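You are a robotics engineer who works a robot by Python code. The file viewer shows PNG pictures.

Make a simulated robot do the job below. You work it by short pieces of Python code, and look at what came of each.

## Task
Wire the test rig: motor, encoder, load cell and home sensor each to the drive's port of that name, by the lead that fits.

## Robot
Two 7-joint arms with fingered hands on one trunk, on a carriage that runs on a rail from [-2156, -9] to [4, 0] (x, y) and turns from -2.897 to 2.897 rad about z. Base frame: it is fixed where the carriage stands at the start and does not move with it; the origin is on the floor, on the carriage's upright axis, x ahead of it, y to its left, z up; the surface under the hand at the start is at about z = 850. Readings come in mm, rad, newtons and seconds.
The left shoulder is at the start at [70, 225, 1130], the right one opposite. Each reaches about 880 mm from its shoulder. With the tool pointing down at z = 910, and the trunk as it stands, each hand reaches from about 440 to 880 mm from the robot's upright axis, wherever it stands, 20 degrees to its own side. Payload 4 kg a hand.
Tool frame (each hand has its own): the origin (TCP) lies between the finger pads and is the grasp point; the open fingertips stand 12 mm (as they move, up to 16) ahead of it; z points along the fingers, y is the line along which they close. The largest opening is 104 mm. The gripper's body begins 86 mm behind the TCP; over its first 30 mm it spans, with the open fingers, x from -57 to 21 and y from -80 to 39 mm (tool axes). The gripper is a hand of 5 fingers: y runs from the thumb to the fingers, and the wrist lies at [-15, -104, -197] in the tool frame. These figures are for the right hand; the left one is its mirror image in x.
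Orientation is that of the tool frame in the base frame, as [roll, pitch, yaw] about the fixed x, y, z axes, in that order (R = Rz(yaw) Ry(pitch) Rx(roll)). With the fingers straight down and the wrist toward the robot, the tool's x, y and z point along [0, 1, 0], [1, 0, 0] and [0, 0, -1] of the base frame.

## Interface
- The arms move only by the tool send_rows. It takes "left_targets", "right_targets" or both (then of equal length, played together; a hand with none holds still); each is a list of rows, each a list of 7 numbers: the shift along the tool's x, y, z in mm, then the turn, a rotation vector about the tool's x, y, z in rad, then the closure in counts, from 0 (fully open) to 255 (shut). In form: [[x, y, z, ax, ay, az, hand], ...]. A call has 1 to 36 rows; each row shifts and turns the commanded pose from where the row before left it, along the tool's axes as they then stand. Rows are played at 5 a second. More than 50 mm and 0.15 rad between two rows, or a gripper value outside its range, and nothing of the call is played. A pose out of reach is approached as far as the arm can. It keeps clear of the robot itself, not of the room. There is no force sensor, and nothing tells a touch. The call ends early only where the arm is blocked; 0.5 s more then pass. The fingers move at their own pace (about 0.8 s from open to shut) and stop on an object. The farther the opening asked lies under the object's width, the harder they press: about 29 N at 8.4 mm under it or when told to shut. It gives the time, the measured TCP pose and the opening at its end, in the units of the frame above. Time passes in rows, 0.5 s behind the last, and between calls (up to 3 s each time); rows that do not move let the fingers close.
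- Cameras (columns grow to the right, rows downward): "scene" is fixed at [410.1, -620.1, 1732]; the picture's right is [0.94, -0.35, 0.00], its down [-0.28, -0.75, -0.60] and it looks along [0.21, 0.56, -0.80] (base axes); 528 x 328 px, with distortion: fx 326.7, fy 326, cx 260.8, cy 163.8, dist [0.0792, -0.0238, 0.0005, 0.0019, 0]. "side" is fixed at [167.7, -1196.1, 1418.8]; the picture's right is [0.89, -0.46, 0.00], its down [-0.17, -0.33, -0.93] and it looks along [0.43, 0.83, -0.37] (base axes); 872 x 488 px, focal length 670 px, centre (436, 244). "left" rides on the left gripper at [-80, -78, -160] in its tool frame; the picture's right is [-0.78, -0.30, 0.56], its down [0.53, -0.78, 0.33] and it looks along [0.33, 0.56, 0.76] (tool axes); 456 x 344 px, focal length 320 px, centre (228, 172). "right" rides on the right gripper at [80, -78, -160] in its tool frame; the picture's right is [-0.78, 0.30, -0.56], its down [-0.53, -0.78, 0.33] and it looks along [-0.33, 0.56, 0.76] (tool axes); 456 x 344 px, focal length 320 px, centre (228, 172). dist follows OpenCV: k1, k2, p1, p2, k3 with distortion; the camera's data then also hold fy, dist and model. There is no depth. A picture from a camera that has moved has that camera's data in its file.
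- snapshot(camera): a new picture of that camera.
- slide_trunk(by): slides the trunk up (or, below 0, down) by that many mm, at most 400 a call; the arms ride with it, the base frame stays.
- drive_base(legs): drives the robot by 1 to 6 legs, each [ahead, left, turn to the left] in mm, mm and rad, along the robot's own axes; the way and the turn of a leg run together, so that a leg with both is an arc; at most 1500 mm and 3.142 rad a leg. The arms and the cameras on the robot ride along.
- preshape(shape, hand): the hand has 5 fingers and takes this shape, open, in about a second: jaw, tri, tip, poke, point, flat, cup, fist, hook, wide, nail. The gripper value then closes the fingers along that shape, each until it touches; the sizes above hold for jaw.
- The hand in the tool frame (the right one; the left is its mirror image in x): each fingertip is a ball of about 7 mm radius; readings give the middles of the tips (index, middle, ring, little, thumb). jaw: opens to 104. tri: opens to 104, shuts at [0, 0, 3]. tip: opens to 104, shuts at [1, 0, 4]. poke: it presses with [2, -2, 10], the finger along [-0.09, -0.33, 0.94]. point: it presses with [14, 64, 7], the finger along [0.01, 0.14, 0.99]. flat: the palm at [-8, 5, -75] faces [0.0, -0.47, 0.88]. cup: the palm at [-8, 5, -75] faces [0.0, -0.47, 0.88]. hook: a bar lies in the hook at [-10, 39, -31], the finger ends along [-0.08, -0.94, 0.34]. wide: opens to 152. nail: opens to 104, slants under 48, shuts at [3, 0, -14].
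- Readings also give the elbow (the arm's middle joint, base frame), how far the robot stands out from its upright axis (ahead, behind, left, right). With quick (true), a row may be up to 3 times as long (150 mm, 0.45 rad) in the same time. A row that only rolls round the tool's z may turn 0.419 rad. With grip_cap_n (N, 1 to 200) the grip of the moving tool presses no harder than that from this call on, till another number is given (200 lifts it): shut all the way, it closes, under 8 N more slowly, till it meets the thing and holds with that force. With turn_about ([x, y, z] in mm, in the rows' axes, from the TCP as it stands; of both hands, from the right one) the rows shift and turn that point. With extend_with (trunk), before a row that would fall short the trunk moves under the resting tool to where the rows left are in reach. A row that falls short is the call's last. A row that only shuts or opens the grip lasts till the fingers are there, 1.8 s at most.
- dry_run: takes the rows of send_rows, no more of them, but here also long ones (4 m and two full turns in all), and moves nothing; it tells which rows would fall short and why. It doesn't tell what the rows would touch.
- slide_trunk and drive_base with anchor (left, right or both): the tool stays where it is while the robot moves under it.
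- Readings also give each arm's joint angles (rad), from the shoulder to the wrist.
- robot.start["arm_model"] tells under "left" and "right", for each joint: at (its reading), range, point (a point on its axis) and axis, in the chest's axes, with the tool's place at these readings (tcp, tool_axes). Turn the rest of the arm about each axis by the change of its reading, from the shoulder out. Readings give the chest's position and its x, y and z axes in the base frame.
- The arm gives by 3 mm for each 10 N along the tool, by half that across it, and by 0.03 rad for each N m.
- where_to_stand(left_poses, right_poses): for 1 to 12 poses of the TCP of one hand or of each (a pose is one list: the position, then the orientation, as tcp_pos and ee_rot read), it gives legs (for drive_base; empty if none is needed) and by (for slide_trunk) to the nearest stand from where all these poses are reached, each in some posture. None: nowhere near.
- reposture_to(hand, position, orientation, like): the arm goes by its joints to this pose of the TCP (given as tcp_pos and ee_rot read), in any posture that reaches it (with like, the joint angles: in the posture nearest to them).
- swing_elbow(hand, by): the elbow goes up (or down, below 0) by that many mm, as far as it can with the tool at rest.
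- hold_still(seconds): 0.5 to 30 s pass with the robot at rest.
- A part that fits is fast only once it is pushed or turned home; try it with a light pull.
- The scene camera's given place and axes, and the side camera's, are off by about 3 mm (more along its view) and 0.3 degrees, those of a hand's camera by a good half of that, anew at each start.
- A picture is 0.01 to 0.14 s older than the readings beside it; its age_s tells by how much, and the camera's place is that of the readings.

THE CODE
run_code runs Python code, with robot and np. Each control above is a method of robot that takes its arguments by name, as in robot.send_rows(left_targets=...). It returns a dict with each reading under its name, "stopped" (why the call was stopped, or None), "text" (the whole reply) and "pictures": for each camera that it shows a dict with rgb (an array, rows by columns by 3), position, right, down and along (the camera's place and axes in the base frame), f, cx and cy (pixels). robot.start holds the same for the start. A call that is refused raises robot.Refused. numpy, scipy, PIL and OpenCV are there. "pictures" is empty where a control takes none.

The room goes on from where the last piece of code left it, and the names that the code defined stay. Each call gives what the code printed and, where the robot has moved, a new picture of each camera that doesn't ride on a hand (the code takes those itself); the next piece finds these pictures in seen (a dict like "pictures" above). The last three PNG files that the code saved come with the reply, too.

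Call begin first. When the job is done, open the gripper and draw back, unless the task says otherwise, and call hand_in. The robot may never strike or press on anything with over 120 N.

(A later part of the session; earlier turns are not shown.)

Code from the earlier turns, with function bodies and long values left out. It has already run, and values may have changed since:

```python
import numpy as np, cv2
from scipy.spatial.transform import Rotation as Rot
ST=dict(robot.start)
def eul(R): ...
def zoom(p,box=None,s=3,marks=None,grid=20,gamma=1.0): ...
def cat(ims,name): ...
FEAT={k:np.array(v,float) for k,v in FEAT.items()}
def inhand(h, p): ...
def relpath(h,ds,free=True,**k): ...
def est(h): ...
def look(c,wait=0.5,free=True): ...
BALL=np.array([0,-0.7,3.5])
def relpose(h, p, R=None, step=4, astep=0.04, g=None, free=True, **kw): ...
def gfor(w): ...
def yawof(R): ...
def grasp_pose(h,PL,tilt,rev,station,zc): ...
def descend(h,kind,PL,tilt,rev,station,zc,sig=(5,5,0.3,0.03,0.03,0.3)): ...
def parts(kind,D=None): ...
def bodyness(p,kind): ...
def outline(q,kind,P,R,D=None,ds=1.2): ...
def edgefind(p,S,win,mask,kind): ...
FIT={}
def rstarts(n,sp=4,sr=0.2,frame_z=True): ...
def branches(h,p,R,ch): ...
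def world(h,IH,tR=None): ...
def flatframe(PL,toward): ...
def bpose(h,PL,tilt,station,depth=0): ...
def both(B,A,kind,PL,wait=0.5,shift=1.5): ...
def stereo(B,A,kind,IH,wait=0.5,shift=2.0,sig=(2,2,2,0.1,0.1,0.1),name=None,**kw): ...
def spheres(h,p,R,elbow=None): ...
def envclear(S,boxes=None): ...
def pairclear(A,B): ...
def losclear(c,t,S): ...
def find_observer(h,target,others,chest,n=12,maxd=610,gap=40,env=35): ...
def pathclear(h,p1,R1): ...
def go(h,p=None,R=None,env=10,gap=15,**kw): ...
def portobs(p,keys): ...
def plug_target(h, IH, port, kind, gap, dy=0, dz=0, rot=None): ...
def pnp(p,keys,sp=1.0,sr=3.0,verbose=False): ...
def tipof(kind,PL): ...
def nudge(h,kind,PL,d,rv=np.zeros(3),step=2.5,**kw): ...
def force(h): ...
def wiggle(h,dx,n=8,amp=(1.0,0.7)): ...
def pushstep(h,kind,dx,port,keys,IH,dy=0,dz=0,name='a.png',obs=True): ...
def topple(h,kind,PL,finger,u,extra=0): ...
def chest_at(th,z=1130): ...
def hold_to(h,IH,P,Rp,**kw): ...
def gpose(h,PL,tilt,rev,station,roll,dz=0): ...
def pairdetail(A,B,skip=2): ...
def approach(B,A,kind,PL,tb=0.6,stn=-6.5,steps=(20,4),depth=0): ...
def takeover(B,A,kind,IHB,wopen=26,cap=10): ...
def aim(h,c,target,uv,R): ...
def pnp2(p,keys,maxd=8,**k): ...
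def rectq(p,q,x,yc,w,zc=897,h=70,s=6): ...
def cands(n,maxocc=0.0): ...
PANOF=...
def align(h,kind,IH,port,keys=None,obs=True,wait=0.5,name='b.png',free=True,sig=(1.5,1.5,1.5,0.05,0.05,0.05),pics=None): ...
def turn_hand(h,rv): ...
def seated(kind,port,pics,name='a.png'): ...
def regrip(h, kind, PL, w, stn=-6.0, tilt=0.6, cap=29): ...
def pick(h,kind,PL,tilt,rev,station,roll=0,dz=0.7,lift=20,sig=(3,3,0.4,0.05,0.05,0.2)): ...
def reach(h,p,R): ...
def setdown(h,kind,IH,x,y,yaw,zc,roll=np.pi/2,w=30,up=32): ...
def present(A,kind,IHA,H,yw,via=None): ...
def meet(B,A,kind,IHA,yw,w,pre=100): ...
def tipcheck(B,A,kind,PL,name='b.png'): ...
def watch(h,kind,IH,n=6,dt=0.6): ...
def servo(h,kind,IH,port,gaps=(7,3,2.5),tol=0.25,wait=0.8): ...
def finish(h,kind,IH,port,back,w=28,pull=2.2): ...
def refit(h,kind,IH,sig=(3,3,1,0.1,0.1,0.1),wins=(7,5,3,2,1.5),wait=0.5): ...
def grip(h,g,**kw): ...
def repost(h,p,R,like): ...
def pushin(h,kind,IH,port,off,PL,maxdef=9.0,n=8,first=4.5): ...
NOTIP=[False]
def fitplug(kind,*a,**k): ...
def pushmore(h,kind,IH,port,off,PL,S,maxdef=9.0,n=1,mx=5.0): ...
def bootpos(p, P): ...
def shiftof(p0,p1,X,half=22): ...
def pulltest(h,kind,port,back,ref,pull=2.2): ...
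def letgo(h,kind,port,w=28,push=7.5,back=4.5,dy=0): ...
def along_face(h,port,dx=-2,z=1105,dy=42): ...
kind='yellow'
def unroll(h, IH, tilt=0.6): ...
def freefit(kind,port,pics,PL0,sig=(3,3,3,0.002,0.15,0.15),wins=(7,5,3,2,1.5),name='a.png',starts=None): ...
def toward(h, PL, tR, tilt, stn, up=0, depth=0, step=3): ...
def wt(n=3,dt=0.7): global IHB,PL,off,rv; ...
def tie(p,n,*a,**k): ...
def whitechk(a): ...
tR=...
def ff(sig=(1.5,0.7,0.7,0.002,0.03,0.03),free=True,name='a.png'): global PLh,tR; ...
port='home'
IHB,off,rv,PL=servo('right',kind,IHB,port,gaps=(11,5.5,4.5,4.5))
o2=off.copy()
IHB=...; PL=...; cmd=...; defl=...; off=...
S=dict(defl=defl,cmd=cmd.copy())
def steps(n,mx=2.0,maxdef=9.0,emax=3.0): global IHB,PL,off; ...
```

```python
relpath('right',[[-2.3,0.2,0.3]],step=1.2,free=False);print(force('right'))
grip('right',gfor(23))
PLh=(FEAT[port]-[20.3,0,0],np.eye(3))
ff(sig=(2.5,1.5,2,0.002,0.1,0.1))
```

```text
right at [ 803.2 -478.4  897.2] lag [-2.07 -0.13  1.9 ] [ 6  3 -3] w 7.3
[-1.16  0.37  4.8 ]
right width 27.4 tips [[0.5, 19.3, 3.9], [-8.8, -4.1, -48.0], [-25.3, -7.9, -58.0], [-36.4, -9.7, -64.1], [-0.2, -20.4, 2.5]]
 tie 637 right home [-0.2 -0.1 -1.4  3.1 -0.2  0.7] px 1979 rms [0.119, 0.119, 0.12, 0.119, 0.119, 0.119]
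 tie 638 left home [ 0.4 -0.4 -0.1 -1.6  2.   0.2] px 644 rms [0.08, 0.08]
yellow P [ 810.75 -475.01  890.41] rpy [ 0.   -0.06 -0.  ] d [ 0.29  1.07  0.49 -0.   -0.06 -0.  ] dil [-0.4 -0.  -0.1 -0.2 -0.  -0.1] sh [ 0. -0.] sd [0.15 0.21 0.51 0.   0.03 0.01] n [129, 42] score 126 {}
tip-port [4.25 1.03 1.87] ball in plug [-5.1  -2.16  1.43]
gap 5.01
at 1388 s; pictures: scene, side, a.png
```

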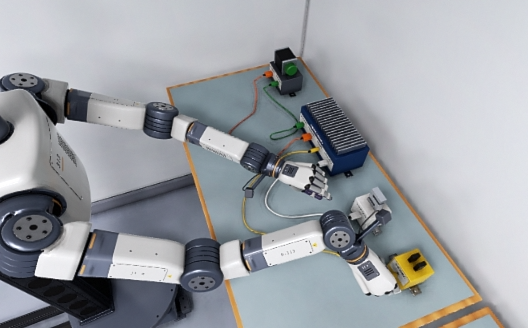

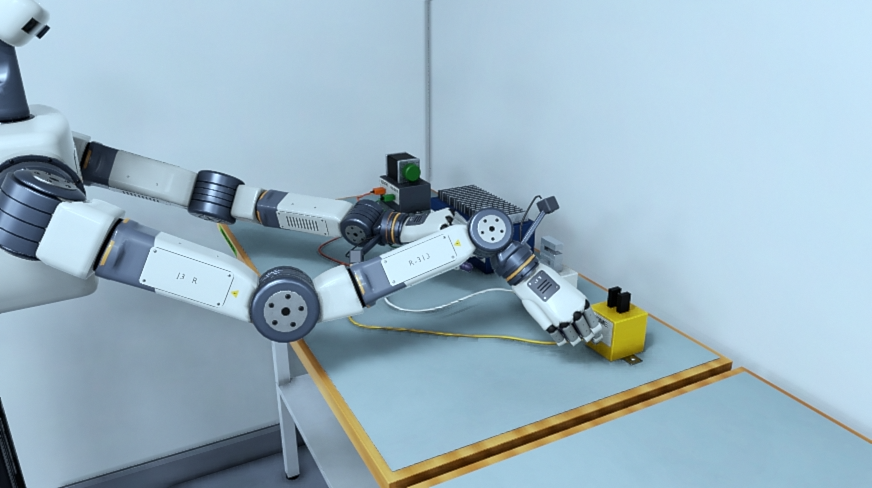

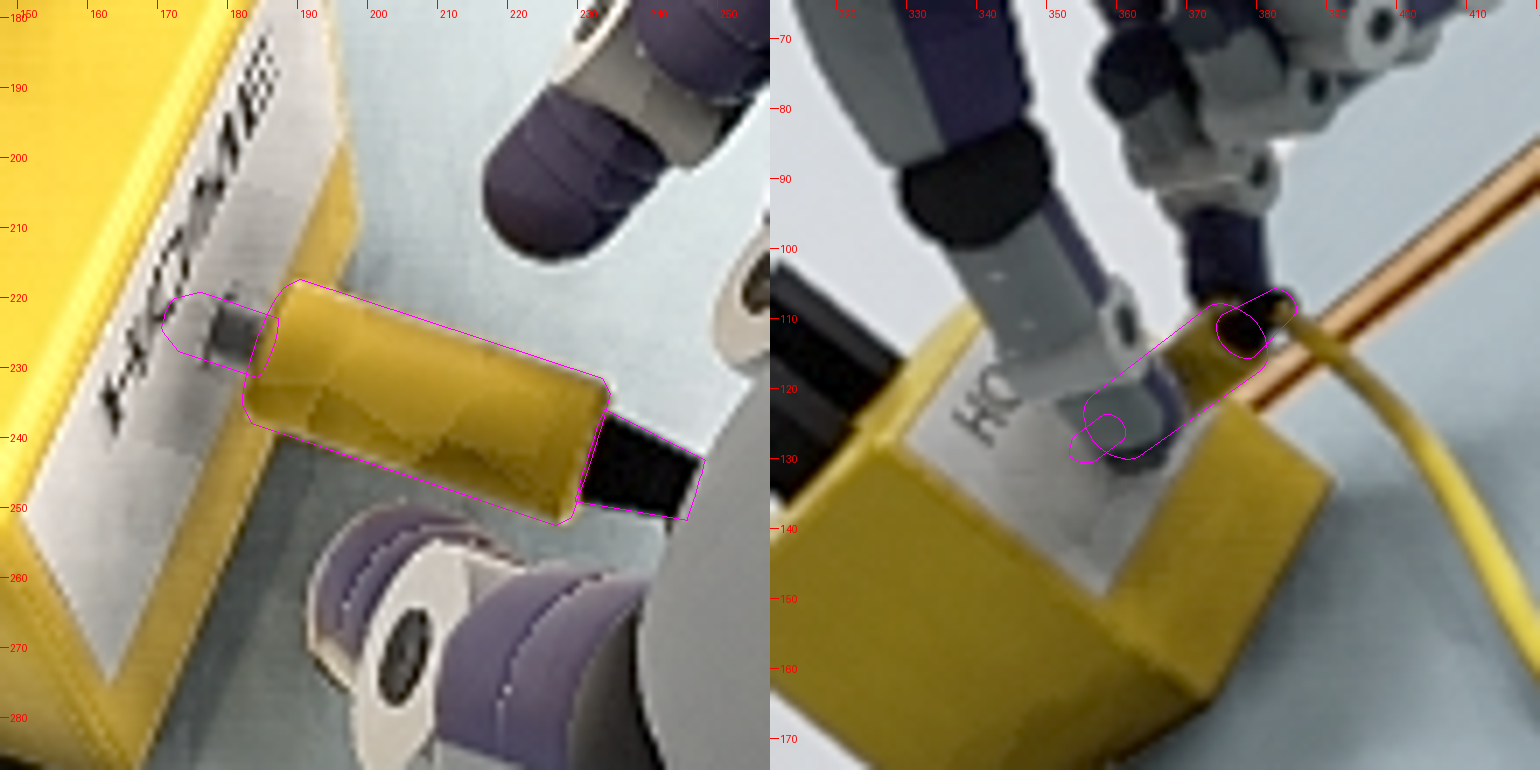

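```python
relpath('right',[[-4,0,20]],step=3)
ff(sig=(2.5,1.5,2,0.002,0.1,0.1),name='b.png');PLk=(PLh[0].copy(),PLh[1].copy())
def ffk(free=True):
    # the plug is known and still: only find the hand
    global tR
    a=look('right',0.8,free=free);q=tie(a,PANOF[port],[(kind,*PLk)])
    NOTIP[0]=True
    try: P=fitplug(kind,[(a,q)],*PLk,sig=(2,2,0.01,0.002,0.002,0.03),wins=(4,3,2,1.5))
    finally: NOTIP[0]=False
    qt=inhand('right',a);Rt=np.stack([q[k] for k in('right','down','along')],1)@np.stack([qt[k] for k in('right','down','along')],1).T;t=q['position']-Rt@qt['position']
    tR=(t-(P[0]-PLk[0]),Rt);print('ball in plug',PLk[1].T@(tR[0]+Rt@BALL-PLk[0]),'by readings',a['est'][0] if 'est' in a else None,tR[0])
ffk()
for up in (5,0.2):
    p,R=toward('right',(PLk[0]-PLk[1][:,0]*0,PLk[1]),tR,0.57+eul(PLk[1])[1],-7,up);relpose('right',p+[0,-1.5,0],est('right')[1],step=2.5);ffk()
ff(sig=(0.5,0.5,0.5,0.002,0.02,0.02))
```

```text
right at [ 799.1 -477.2  915.9] lag [-2.17  1.07  0.6 ] [ 6  3 -3] w 27.4
 tie 639 right home [-0.2  0.3 -1.5  0.8 -0.5  0.5] px 1589 rms [0.092, 0.092, 0.092, 0.092, 0.092, 0.092]
 tie 640 left home [ 0.2 -0.3  0.1 -1.9  2.4  0.4] px 680 rms [0.078, 0.078]
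yellow P [ 810.31 -475.16  889.74] rpy [-0.   -0.02 -0.03] d [-0.45 -0.15 -0.67  0.    0.03 -0.03] dil [-0.   0.   0.1 -0.4 -0.  -0.2] sh [ 0. -0.] sd [0.17 0.15 0.29 0.   0.01 0.01] n [81, 69] score 122 {}
tip-port [3.83 0.24 0.36] ball in plug [-8.49 -2.22 22.45]
gap 5.46
 tie 641 right home [-0.3  0.3 -1.6  0.8 -0.7  0.3] px 1613 rms [0.092, 0.092, 0.092, 0.092, 0.092, 0.092]
yellow P [ 810.31 -475.19  889.74] rpy [-0.   -0.02 -0.03] d [-0.   -0.03  0.    0.   -0.   -0.  ] dil [-0.   0.   0.2] sh [] sd [0.17 0.11 0.01 0.   0.   0.01] n [82] score 63 {}
ball in plug [-8.55 -2.14 22.56] by readings [ 799.39 -478.3   916.61] [ 799.21 -477.8   914.97]
env 15.5 pair 75.0 ok
right at [ 801.6 -478.7  899.4] dlag [ 0.13 -1.1   0.23] [-2  2  1] w 27.4
 tie 642 right home [-0.2 -0.7 -1.7  1.7 -0.5  0.2] px 1957 rms [0.117, 0.117, 0.117, 0.117, 0.117, 0.117]
yellow P [ 810.54 -475.21  889.74] rpy [-0.   -0.02 -0.02] d [ 0.23 -0.05  0.    0.   -0.    0.01] dil [-0.2  0.  -0. ] sh [] sd [0.13 0.09 0.01 0.   0.   0.01] n [129] score 98 {}
ball in plug [-6.78 -2.19  5.01] by readings [ 801.66 -477.59  899.32] [ 801.37 -477.93  897.46]
env 15.3 pair 72.9 ok
right at [ 802.3 -478.3  895.3] dlag [ 0.61 -1.53  0.71] [-2  1  1] w 27.4
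 tie 643 right home [ 0.7 -0.5 -1.5  1.6 -0.1  0. ] px 1981 rms [0.118, 0.118, 0.118, 0.118, 0.118, 0.118]
yellow P [ 810.44 -475.24  889.74] rpy [-0.   -0.02 -0.02] d [ 0.13 -0.08  0.   -0.   -0.    0.01] dil [-0.3  0.  -0. ] sh [] sd [0.12 0.09 0.01 0.   0.   0.01] n [130] score 99 {}
ball in plug [-5.74 -1.07  0.73] by readings [ 801.93 -476.69  894.84] [ 802.54 -476.84  893.2 ]
 tie 644 right home [ 0.7 -0.8 -1.4  1.9 -0.   0.2] px 1998 rms [0.119, 0.119, 0.119, 0.119, 0.119, 0.119]
 tie 645 left home [ 0.3 -0.4 -0.1 -1.9  1.7  0.7] px 682 rms [0.074]
yellow P [ 810.43 -475.19  889.94] rpy [-0.   -0.02 -0.02] d [ 0.13 -0.03  0.2  -0.    0.    0.01] dil [-0.3 -0.  -0.  -0.2 -0.   0. ] sh [-0. -0.] sd [0.13 0.14 0.3  0.   0.01 0.01] n [133, 41] score 132 {}
tip-port [3.96 0.39 0.54] ball in plug [-5.73 -1.15  0.57]
gap 5.33
at 1397 s; pictures: scene, side, b.png, a.png
```

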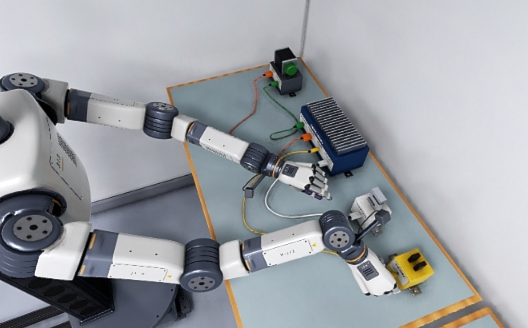

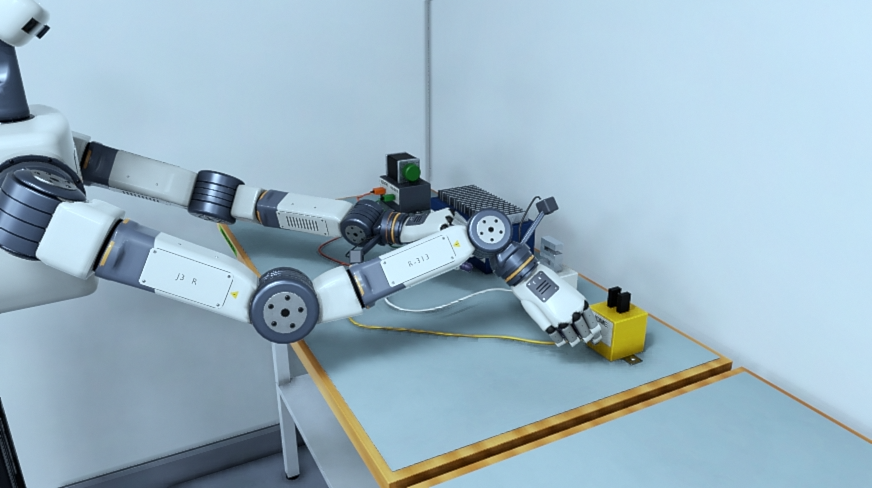

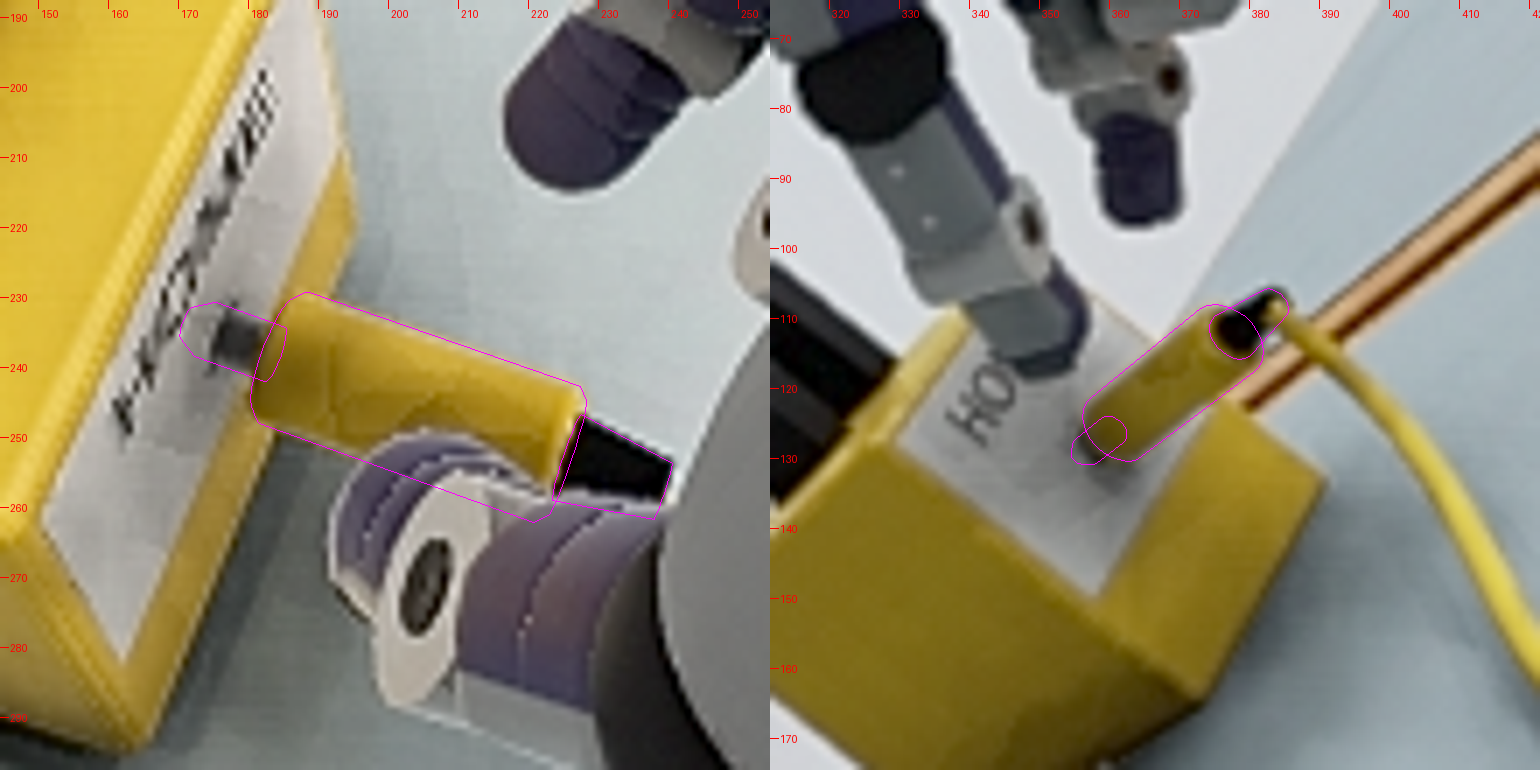

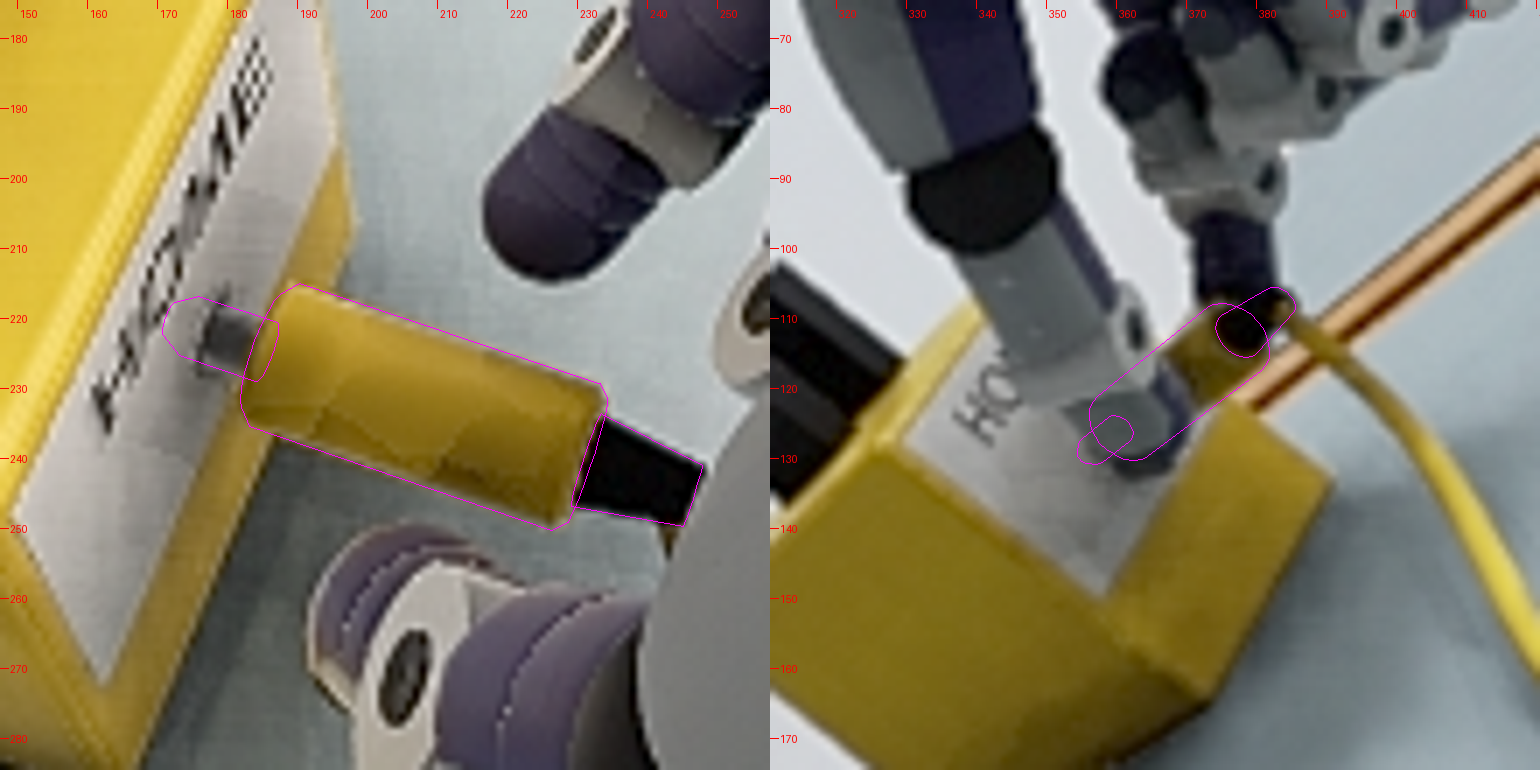

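```python
relpath('right',[[-1.2,-0.5,-1.0]],step=1);ffk()
grip('right',255,grip_cap_n=14)
ff(sig=(1,0.7,0.7,0.002,0.04,0.04),free=False,name='b.png')
IHB=(tR[1].T@(PLh[0]-tR[0]),tR[1].T@PLh[1]);PL=PLh;off=tipof(kind,PL)-FEAT[port];print(np.array(ST['right_fingertips'])[[0,4]].tolist(),ST['right_width'])
S=dict(defl=0.,cmd=np.zeros(3))
steps(2,mx=3.0,emax=2.2)
print(S,ST['right_width'])
```

```text
right at [ 801.5 -477.8  893.8] lag [-0.69 -0.54  1.66] [ 6  3 -3] w 27.4
 tie 646 right home [-0.  -0.4 -1.4  1.9 -0.  -0.4] px 2107 rms [0.113, 0.113, 0.113, 0.113, 0.113, 0.113]
yellow P [ 810.4  -475.23  889.74] rpy [-0.   -0.02 -0.02] d [ 0.09 -0.07  0.   -0.    0.    0.01] dil [-0.2  0.   0.1] sh [] sd [0.13 0.08 0.01 0.   0.   0.01] n [130] score 98 {}
ball in plug [-7.41 -1.57 -0.07] by readings [ 801.01 -477.3   893.94] [ 800.87 -477.3   892.37]
right width 10.8 tips [[1.3, 10.0, 3.6], [-9.0, -3.8, -52.4], [-25.2, -6.5, -61.3], [-35.5, -8.3, -67.1], [0.0, -11.5, 2.2]]
 settled 10.7
 tie 647 right home [-0.5  0.  -1.8  2.4 -0.7 -1.5] px 2133 rms [0.107, 0.107, 0.107, 0.107, 0.107, 0.107]
 tie 648 left home [ 0.2  0.1  0.2 -2.5  3.3  0.4] px 669 rms [0.085, 0.085, 0.085, 0.085, 0.085, 0.085]
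yellow P [ 810.09 -476.32  889.42] rpy [-0.   -0.05  0.03] d [-0.35 -1.14 -0.52 -0.   -0.03  0.05] dil [-0.1  0.   0.2 -0.1 -0.  -0.3] sh [ 0.1 -0. ] sd [0.15 0.16 0.33 0.   0.02 0.01] n [89, 47] score 92 {}
tip-port [3.59 0.41 0.65] ball in plug [-6.93 -0.13 -0.07]
gap 5.67
[[1.3, 10.0, 3.6], [0.0, -11.5, 2.2]] 10.7
right at [ 801.6 -477.4  894.6] lag [-3.59 -0.54  2.21] [ 8  3 -5] w 10.6
 tie 649 right home [ 0.3 -0.5 -2.3  1.8 -0.4  0. ] px 2030 rms [0.113, 0.114, 0.114, 0.113, 0.113, 0.113]
 tie 650 left home [ 0.1 -0.2  0.3 -2.8  2.4 -0.3] px 682 rms [0.09, 0.09, 0.09, 0.09, 0.09, 0.09]
yellow P [ 810.34 -476.62  889.11] rpy [-0.01 -0.05  0.04] d [-0.51 -0.3  -0.7  -0.   -0.01  0.02] dil [-0.1 -0.   0.1 -0.1  0.  -0.4] sh [ 0.1 -0.1] sd [0.13 0.17 0.36 0.04 0.02 0.01] n [89, 44] score 97 {}
TIP-PORT [3.82 0.48 0.51] plug rot mrad [ -3. -54.  42.] ball in plug [-6.37  0.26  0.65]
== in 3.82 gap 5.48 deflection 2.8 force [-13.  -2.  -2.] [[1.3, 10.0, 3.6], [0.0, -11.5, 2.2]]
right at [ 803.2 -479.   895.5] lag [-4.99 -2.82  2.62] [ 1  4 -1] w 11.2
 tie 651 right home [ 0.6 -0.1 -2.3  2.7 -1.  -0.2] px 1865 rms [0.125, 0.125, 0.125, 0.125, 0.125, 0.125]
 tie 652 left home [ 0.2 -0.4  0.6 -3.   1.5 -1.3] px 720 rms [0.097, 0.097, 0.097, 0.097, 0.097, 0.097]
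yellow P [ 811.46 -477.59  889.96] rpy [-0.02 -0.04  0.1 ] d [-0.88  0.28  0.05 -0.01  0.01  0.05] dil [-0.2 -0.   0.   0.1  0.  -0.2] sh [ 0.1 -0.1] sd [0.15 0.19 0.38 0.04 0.02 0.01] n [90, 52] score 97 {}
TIP-PORT [4.86 0.88 1.04] plug rot mrad [-17. -42.  98.] ball in plug [-5.5   0.23  0.49]
== in 4.86 gap 4.44 deflection 4.7 force [-20. -18.  -2.] [[1.3, 10.0, 3.6], [-1.3, -10.0, 1.6]]
{'defl': np.float64(4.727517267325993), 'cmd': array([6.  , 1.08, 0.75])} 11.2
at 1408 s; pictures: scene, side, b.png, a.png
```

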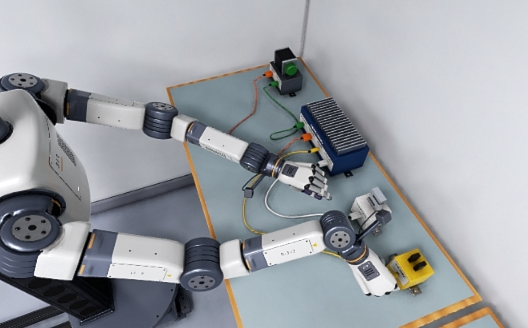

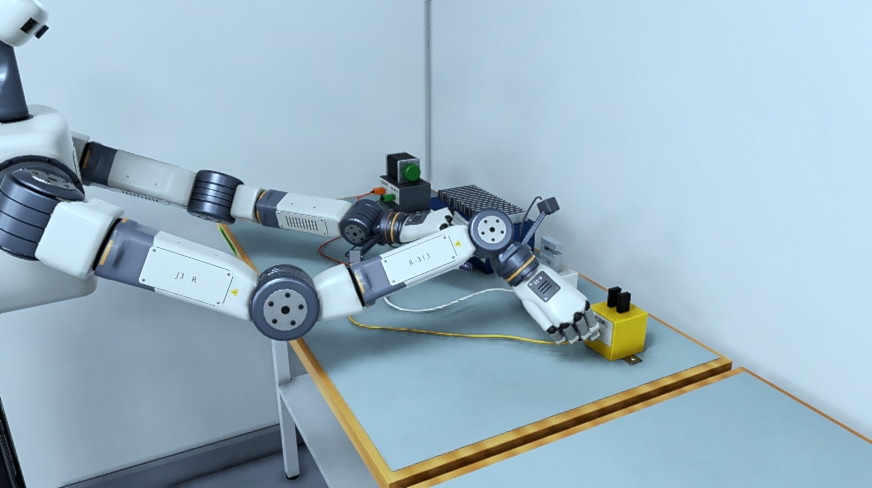

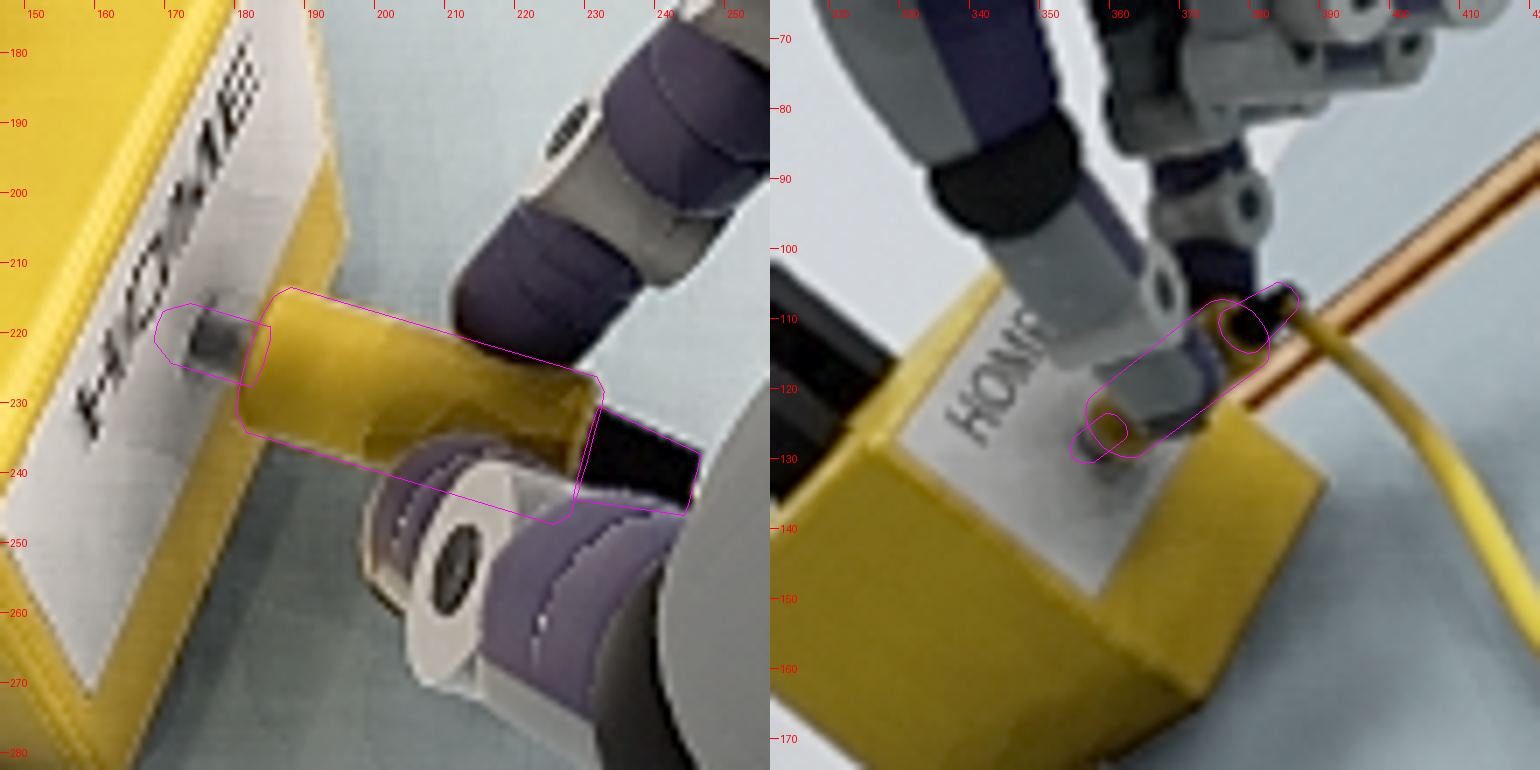

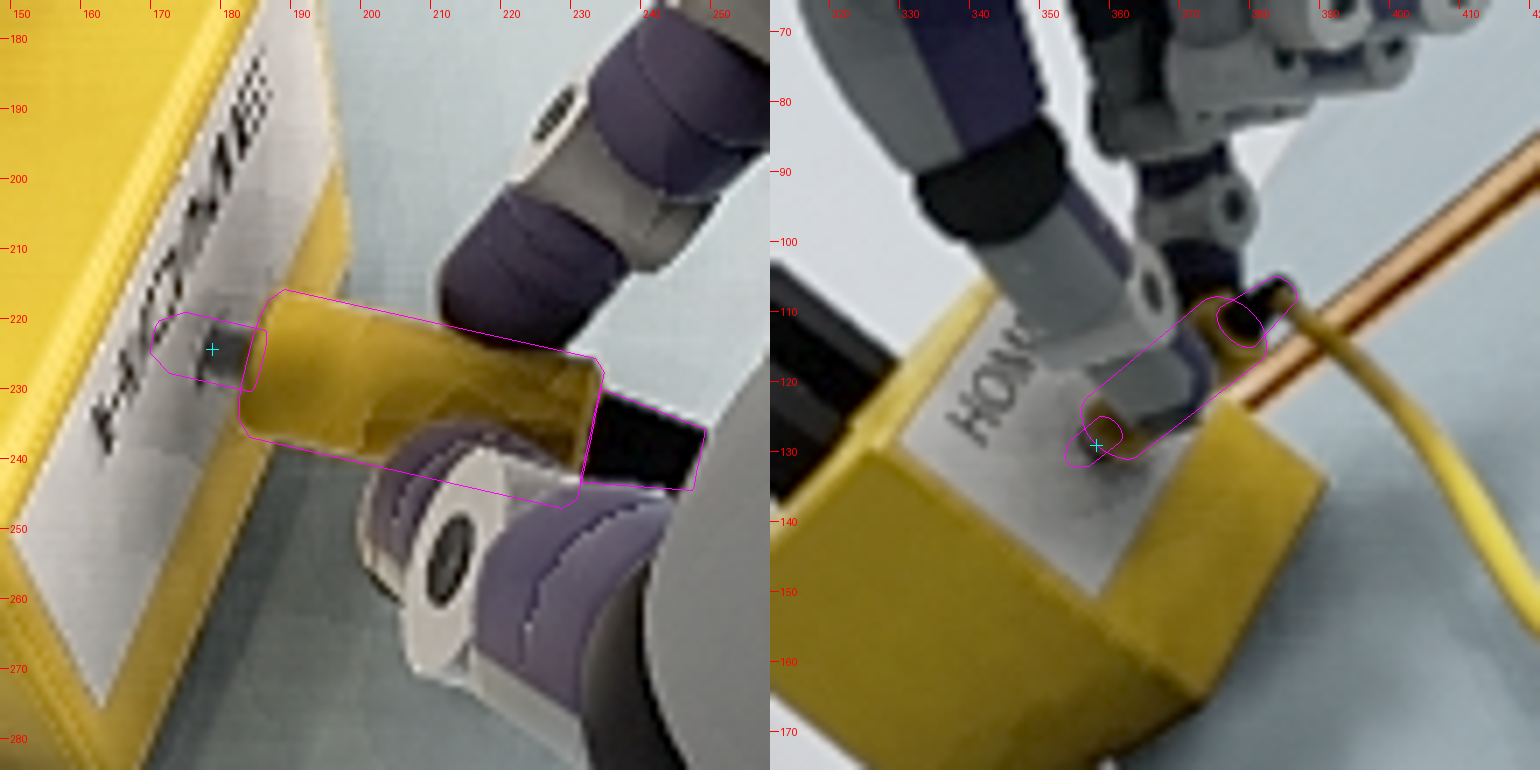

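```python
def adj(d):
    global IHB,off,rv,PL
    x0=off[0];relpath('right',[d],step=0.7,free=False);S['cmd']=S['cmd']+d;NOTIP[0]=True
    try: IHB,off,rv,PL=align('right',kind,IHB,port,free=False,name='a.png',sig=(3,1.5,1.0,.002,.04,.08))
    finally: NOTIP[0]=False
    S['defl']+=d[0]-(off[0]-x0);print('== in',off[0].round(2),'defl',round(S['defl'],1),'force',force('right').round(),np.array(ST['right_fingertips'])[[0,4]].tolist(),ST['right_width'])
adj(np.array([0,2.3,0]))
```

```text
right at [ 802.8 -476.3  894.9] lag [-5.39 -2.42  2.02] [ 2  5 -5] w 11.3
 tie 653 right home [ 0.4 -0.5 -2.   0.2 -1.7  1.3] px 1900 rms [0.12, 0.12, 0.12, 0.12, 0.12, 0.12]
 tie 654 left home [-0.3 -0.2  0.6 -3.4  1.7 -1.1] px 647 rms [0.089, 0.089, 0.089, 0.089, 0.089, 0.089]
yellow P [ 811.73 -475.6   890.35] rpy [-0.02 -0.05  0.03] d [ 0.69 -0.28  0.3  -0.   -0.01 -0.07] dil [-0.3 -0.  -0.2  0.  -0.  -0.2] sh [ 0.  -0.1] sd [0.15 0.19 0.38 0.   0.02 0.01] n [85, 47] score 92 {}
TIP-PORT [5.22 1.17 1.74] plug rot mrad [-21. -55.  28.] ball in plug [-6.2   0.15  0.3 ]
== in 5.22 defl 4.4 force [-23. -13.  -5.] [[1.3, 10.0, 3.6], [0.7, -9.8, 2.2]] 11.1
at 1410 s; pictures: scene, side, a.png
```

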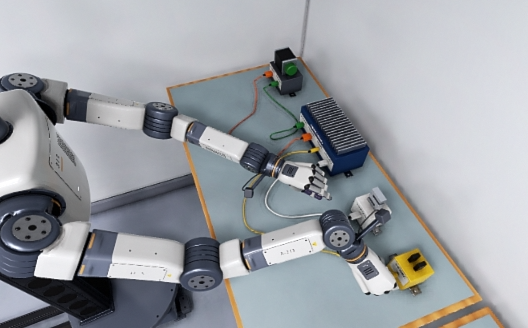

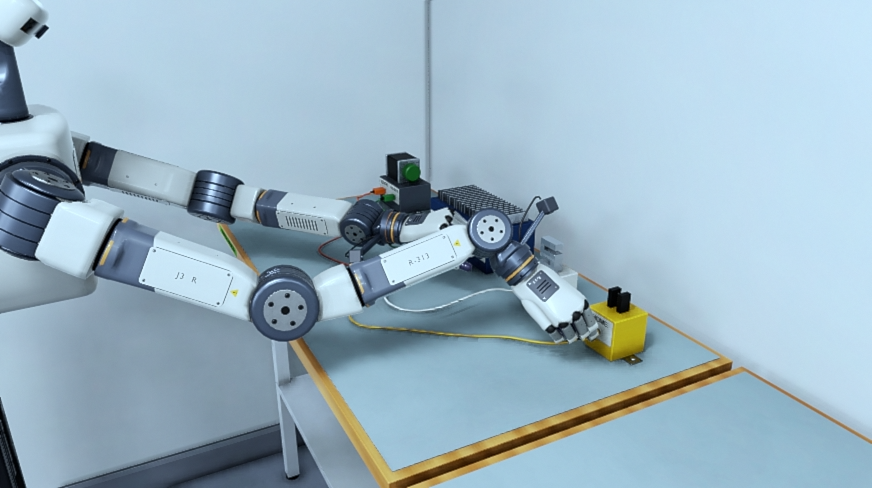

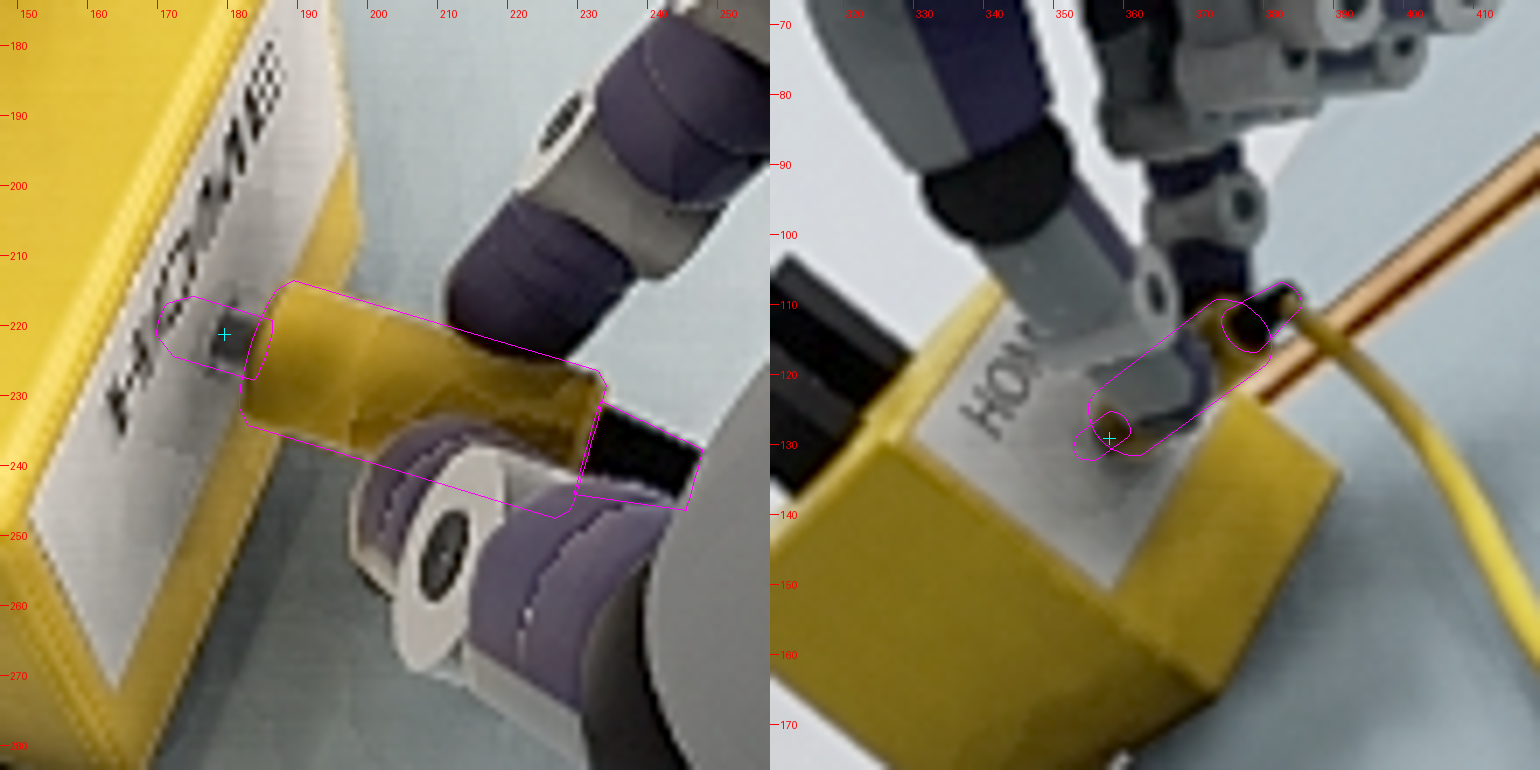

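```python
grip('right',255,grip_cap_n=18)
adj(np.array([2.2,0.4,-0.1]))
if off[0]<8.3 and FIT['score']>55: adj(np.array([2.0,0.2,-0.2]))
```

```text
right width 8.7 tips [[8.3, 4.2, 1.4], [-9.3, -2.4, -59.1], [-24.9, -4.4, -64.9], [-37.2, -5.9, -70.1], [2.1, -2.8, 0.4]]
 settled 7.9
right at [ 808.1 -474.5  899.5] lag [-2.29 -1.02  6.72] [ 0 -8 -2] w 7.2
 tie 655 right home [-0.5 -0.1 -2.5  2.  -2.2  2.4] px 1436 rms [0.117, 0.117, 0.117, 0.117, 0.117, 0.117]
 tie 656 left home [ 0.  -0.5  0.5 -2.9  1.3 -1.5] px 629 rms [0.131, 0.131, 0.131, 0.131, 0.131, 0.131]
yellow P [ 817.68 -473.26  892.72] rpy [-0.02 -0.08  0.02] d [ 1.45  1.37 -0.8   0.   -0.01 -0.01] dil [-0.2 -0.  -0.  -0.  -0.  -0.1] sh [ 0. -0.] sd [0.45 0.33 0.72 0.   0.04 0.02] n [17, 7] score 14 {}
TIP-PORT [11.13  3.32  4.71] plug rot mrad [-22. -79.  20.] ball in plug [-7.6  -1.28  1.26]
== in 11.13 defl 0.7 force [ -1. -14.  16.] [[2.0, 5.0, 3.9], [-0.4, -7.3, 1.8]] 0.0
at 1413 s; pictures: scene, side, a.png
```

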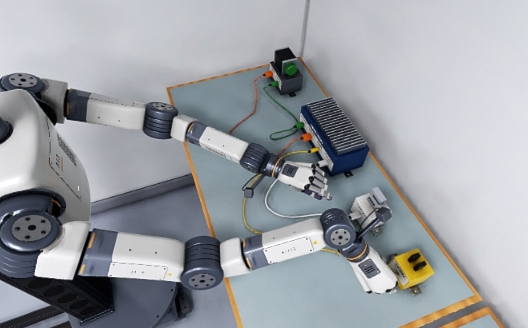

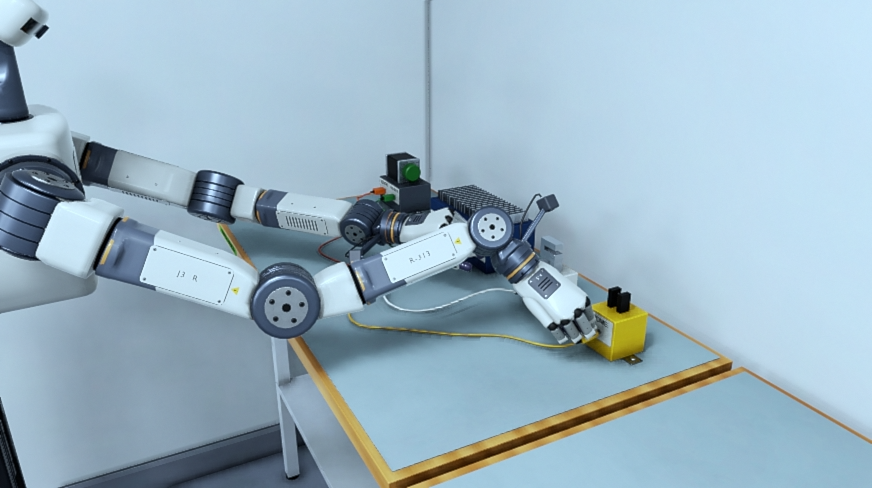

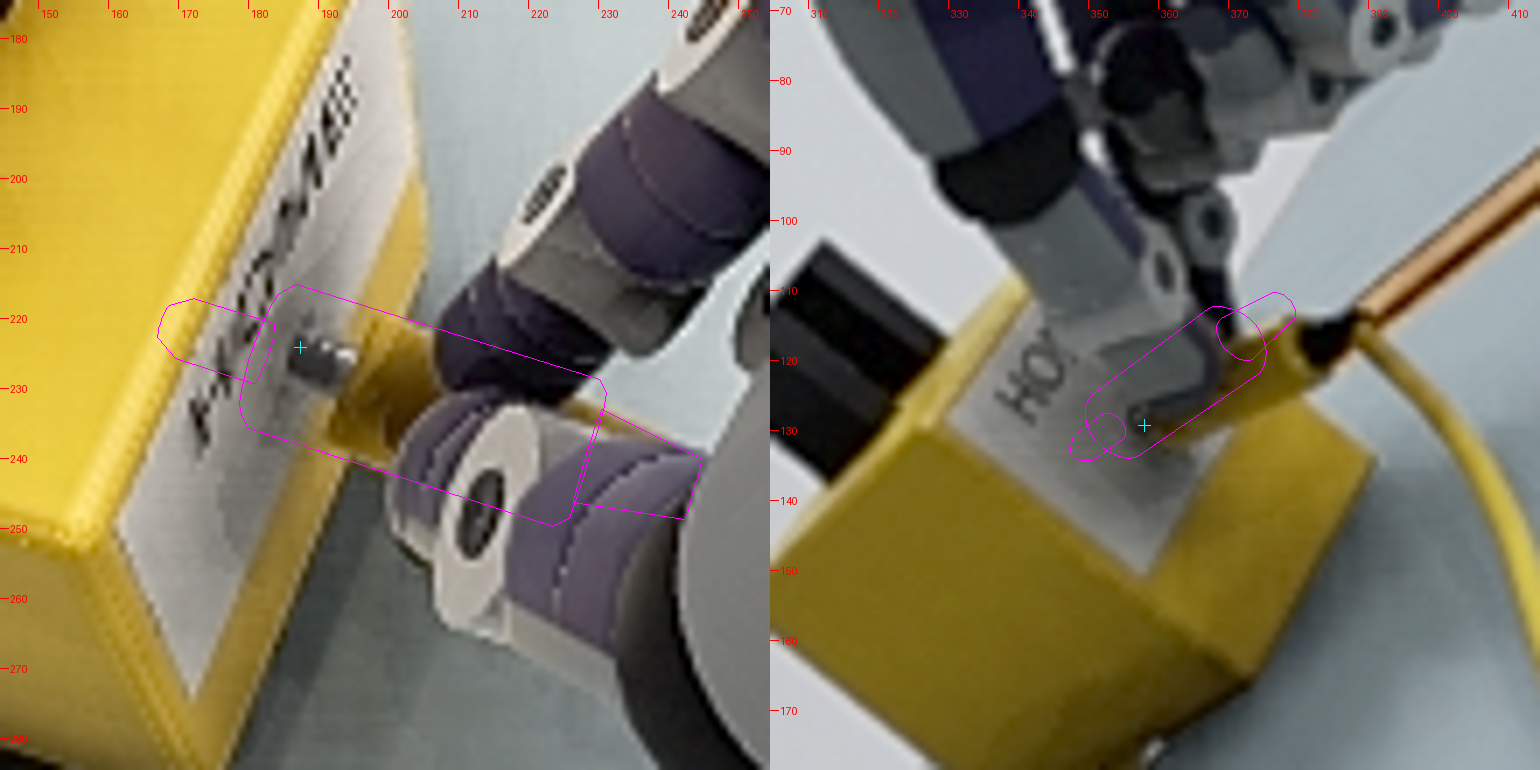

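```python
relpath('right',[[-3,0,12],[-10,0,10]],step=5,free=False)
grip('right',gfor(26))
a=look('right',0.8);b=look('left',0)
R0=Rot.from_euler('y',-0.2).as_matrix();P0=FEAT[port]+[3,0,0]-R0[:,0]*24.3;NOTIP[0]=True
try: PLh,tR=freefit(kind,port,[a,b],(P0,R0),name='b.png',starts=[np.r_[0,0,dz,0,dp,0] for dz,dp in ((0,0),(2.5,0.12),(-2.5,-0.12))])
finally: NOTIP[0]=False
cat([zoom(a,(130,180,270,320),s=6,gamma=0.7),zoom(b,(310,60,450,200),s=6,gamma=0.6)],'a.png')
```

```text
right at [ 795.3 -474.2  916.5] lag [-2.09 -0.72  1.72] [ 2  1 -2] w 0.0
right width 29.0 tips [[0.0, 21.3, 4.8], [-7.3, -4.1, -47.0], [-25.0, -7.7, -55.0], [-36.4, -7.6, -61.9], [0.3, -21.8, 2.6]]
 tie 657 right home [-1.  -0.1 -2.5  0.7 -0.1  1.8] px 1760 rms [0.098, 0.098, 0.1, 0.098, 0.098, 0.098]
 tie 658 left home [-0.2  0.2  0.2 -1.5  2.7  0.2] px 703 rms [0.077, 0.077]
yellow P [ 810.43 -475.37  887.  ] rpy [-0.   -0.13 -0.02] d [ 0.49  0.71  1.9   0.    0.07 -0.02] dil [-0.1  0.   0.  -0.5  0.  -0.1] sh [ 0. -0.] sd [0.16 0.15 0.33 0.   0.02 0.01] n [114, 62] score 131 {}
tip-port [3.77 0.28 0.2 ] ball in plug [-9.97  2.32 25.58]
at 1417 s; pictures: scene, side, b.png, a.png
```

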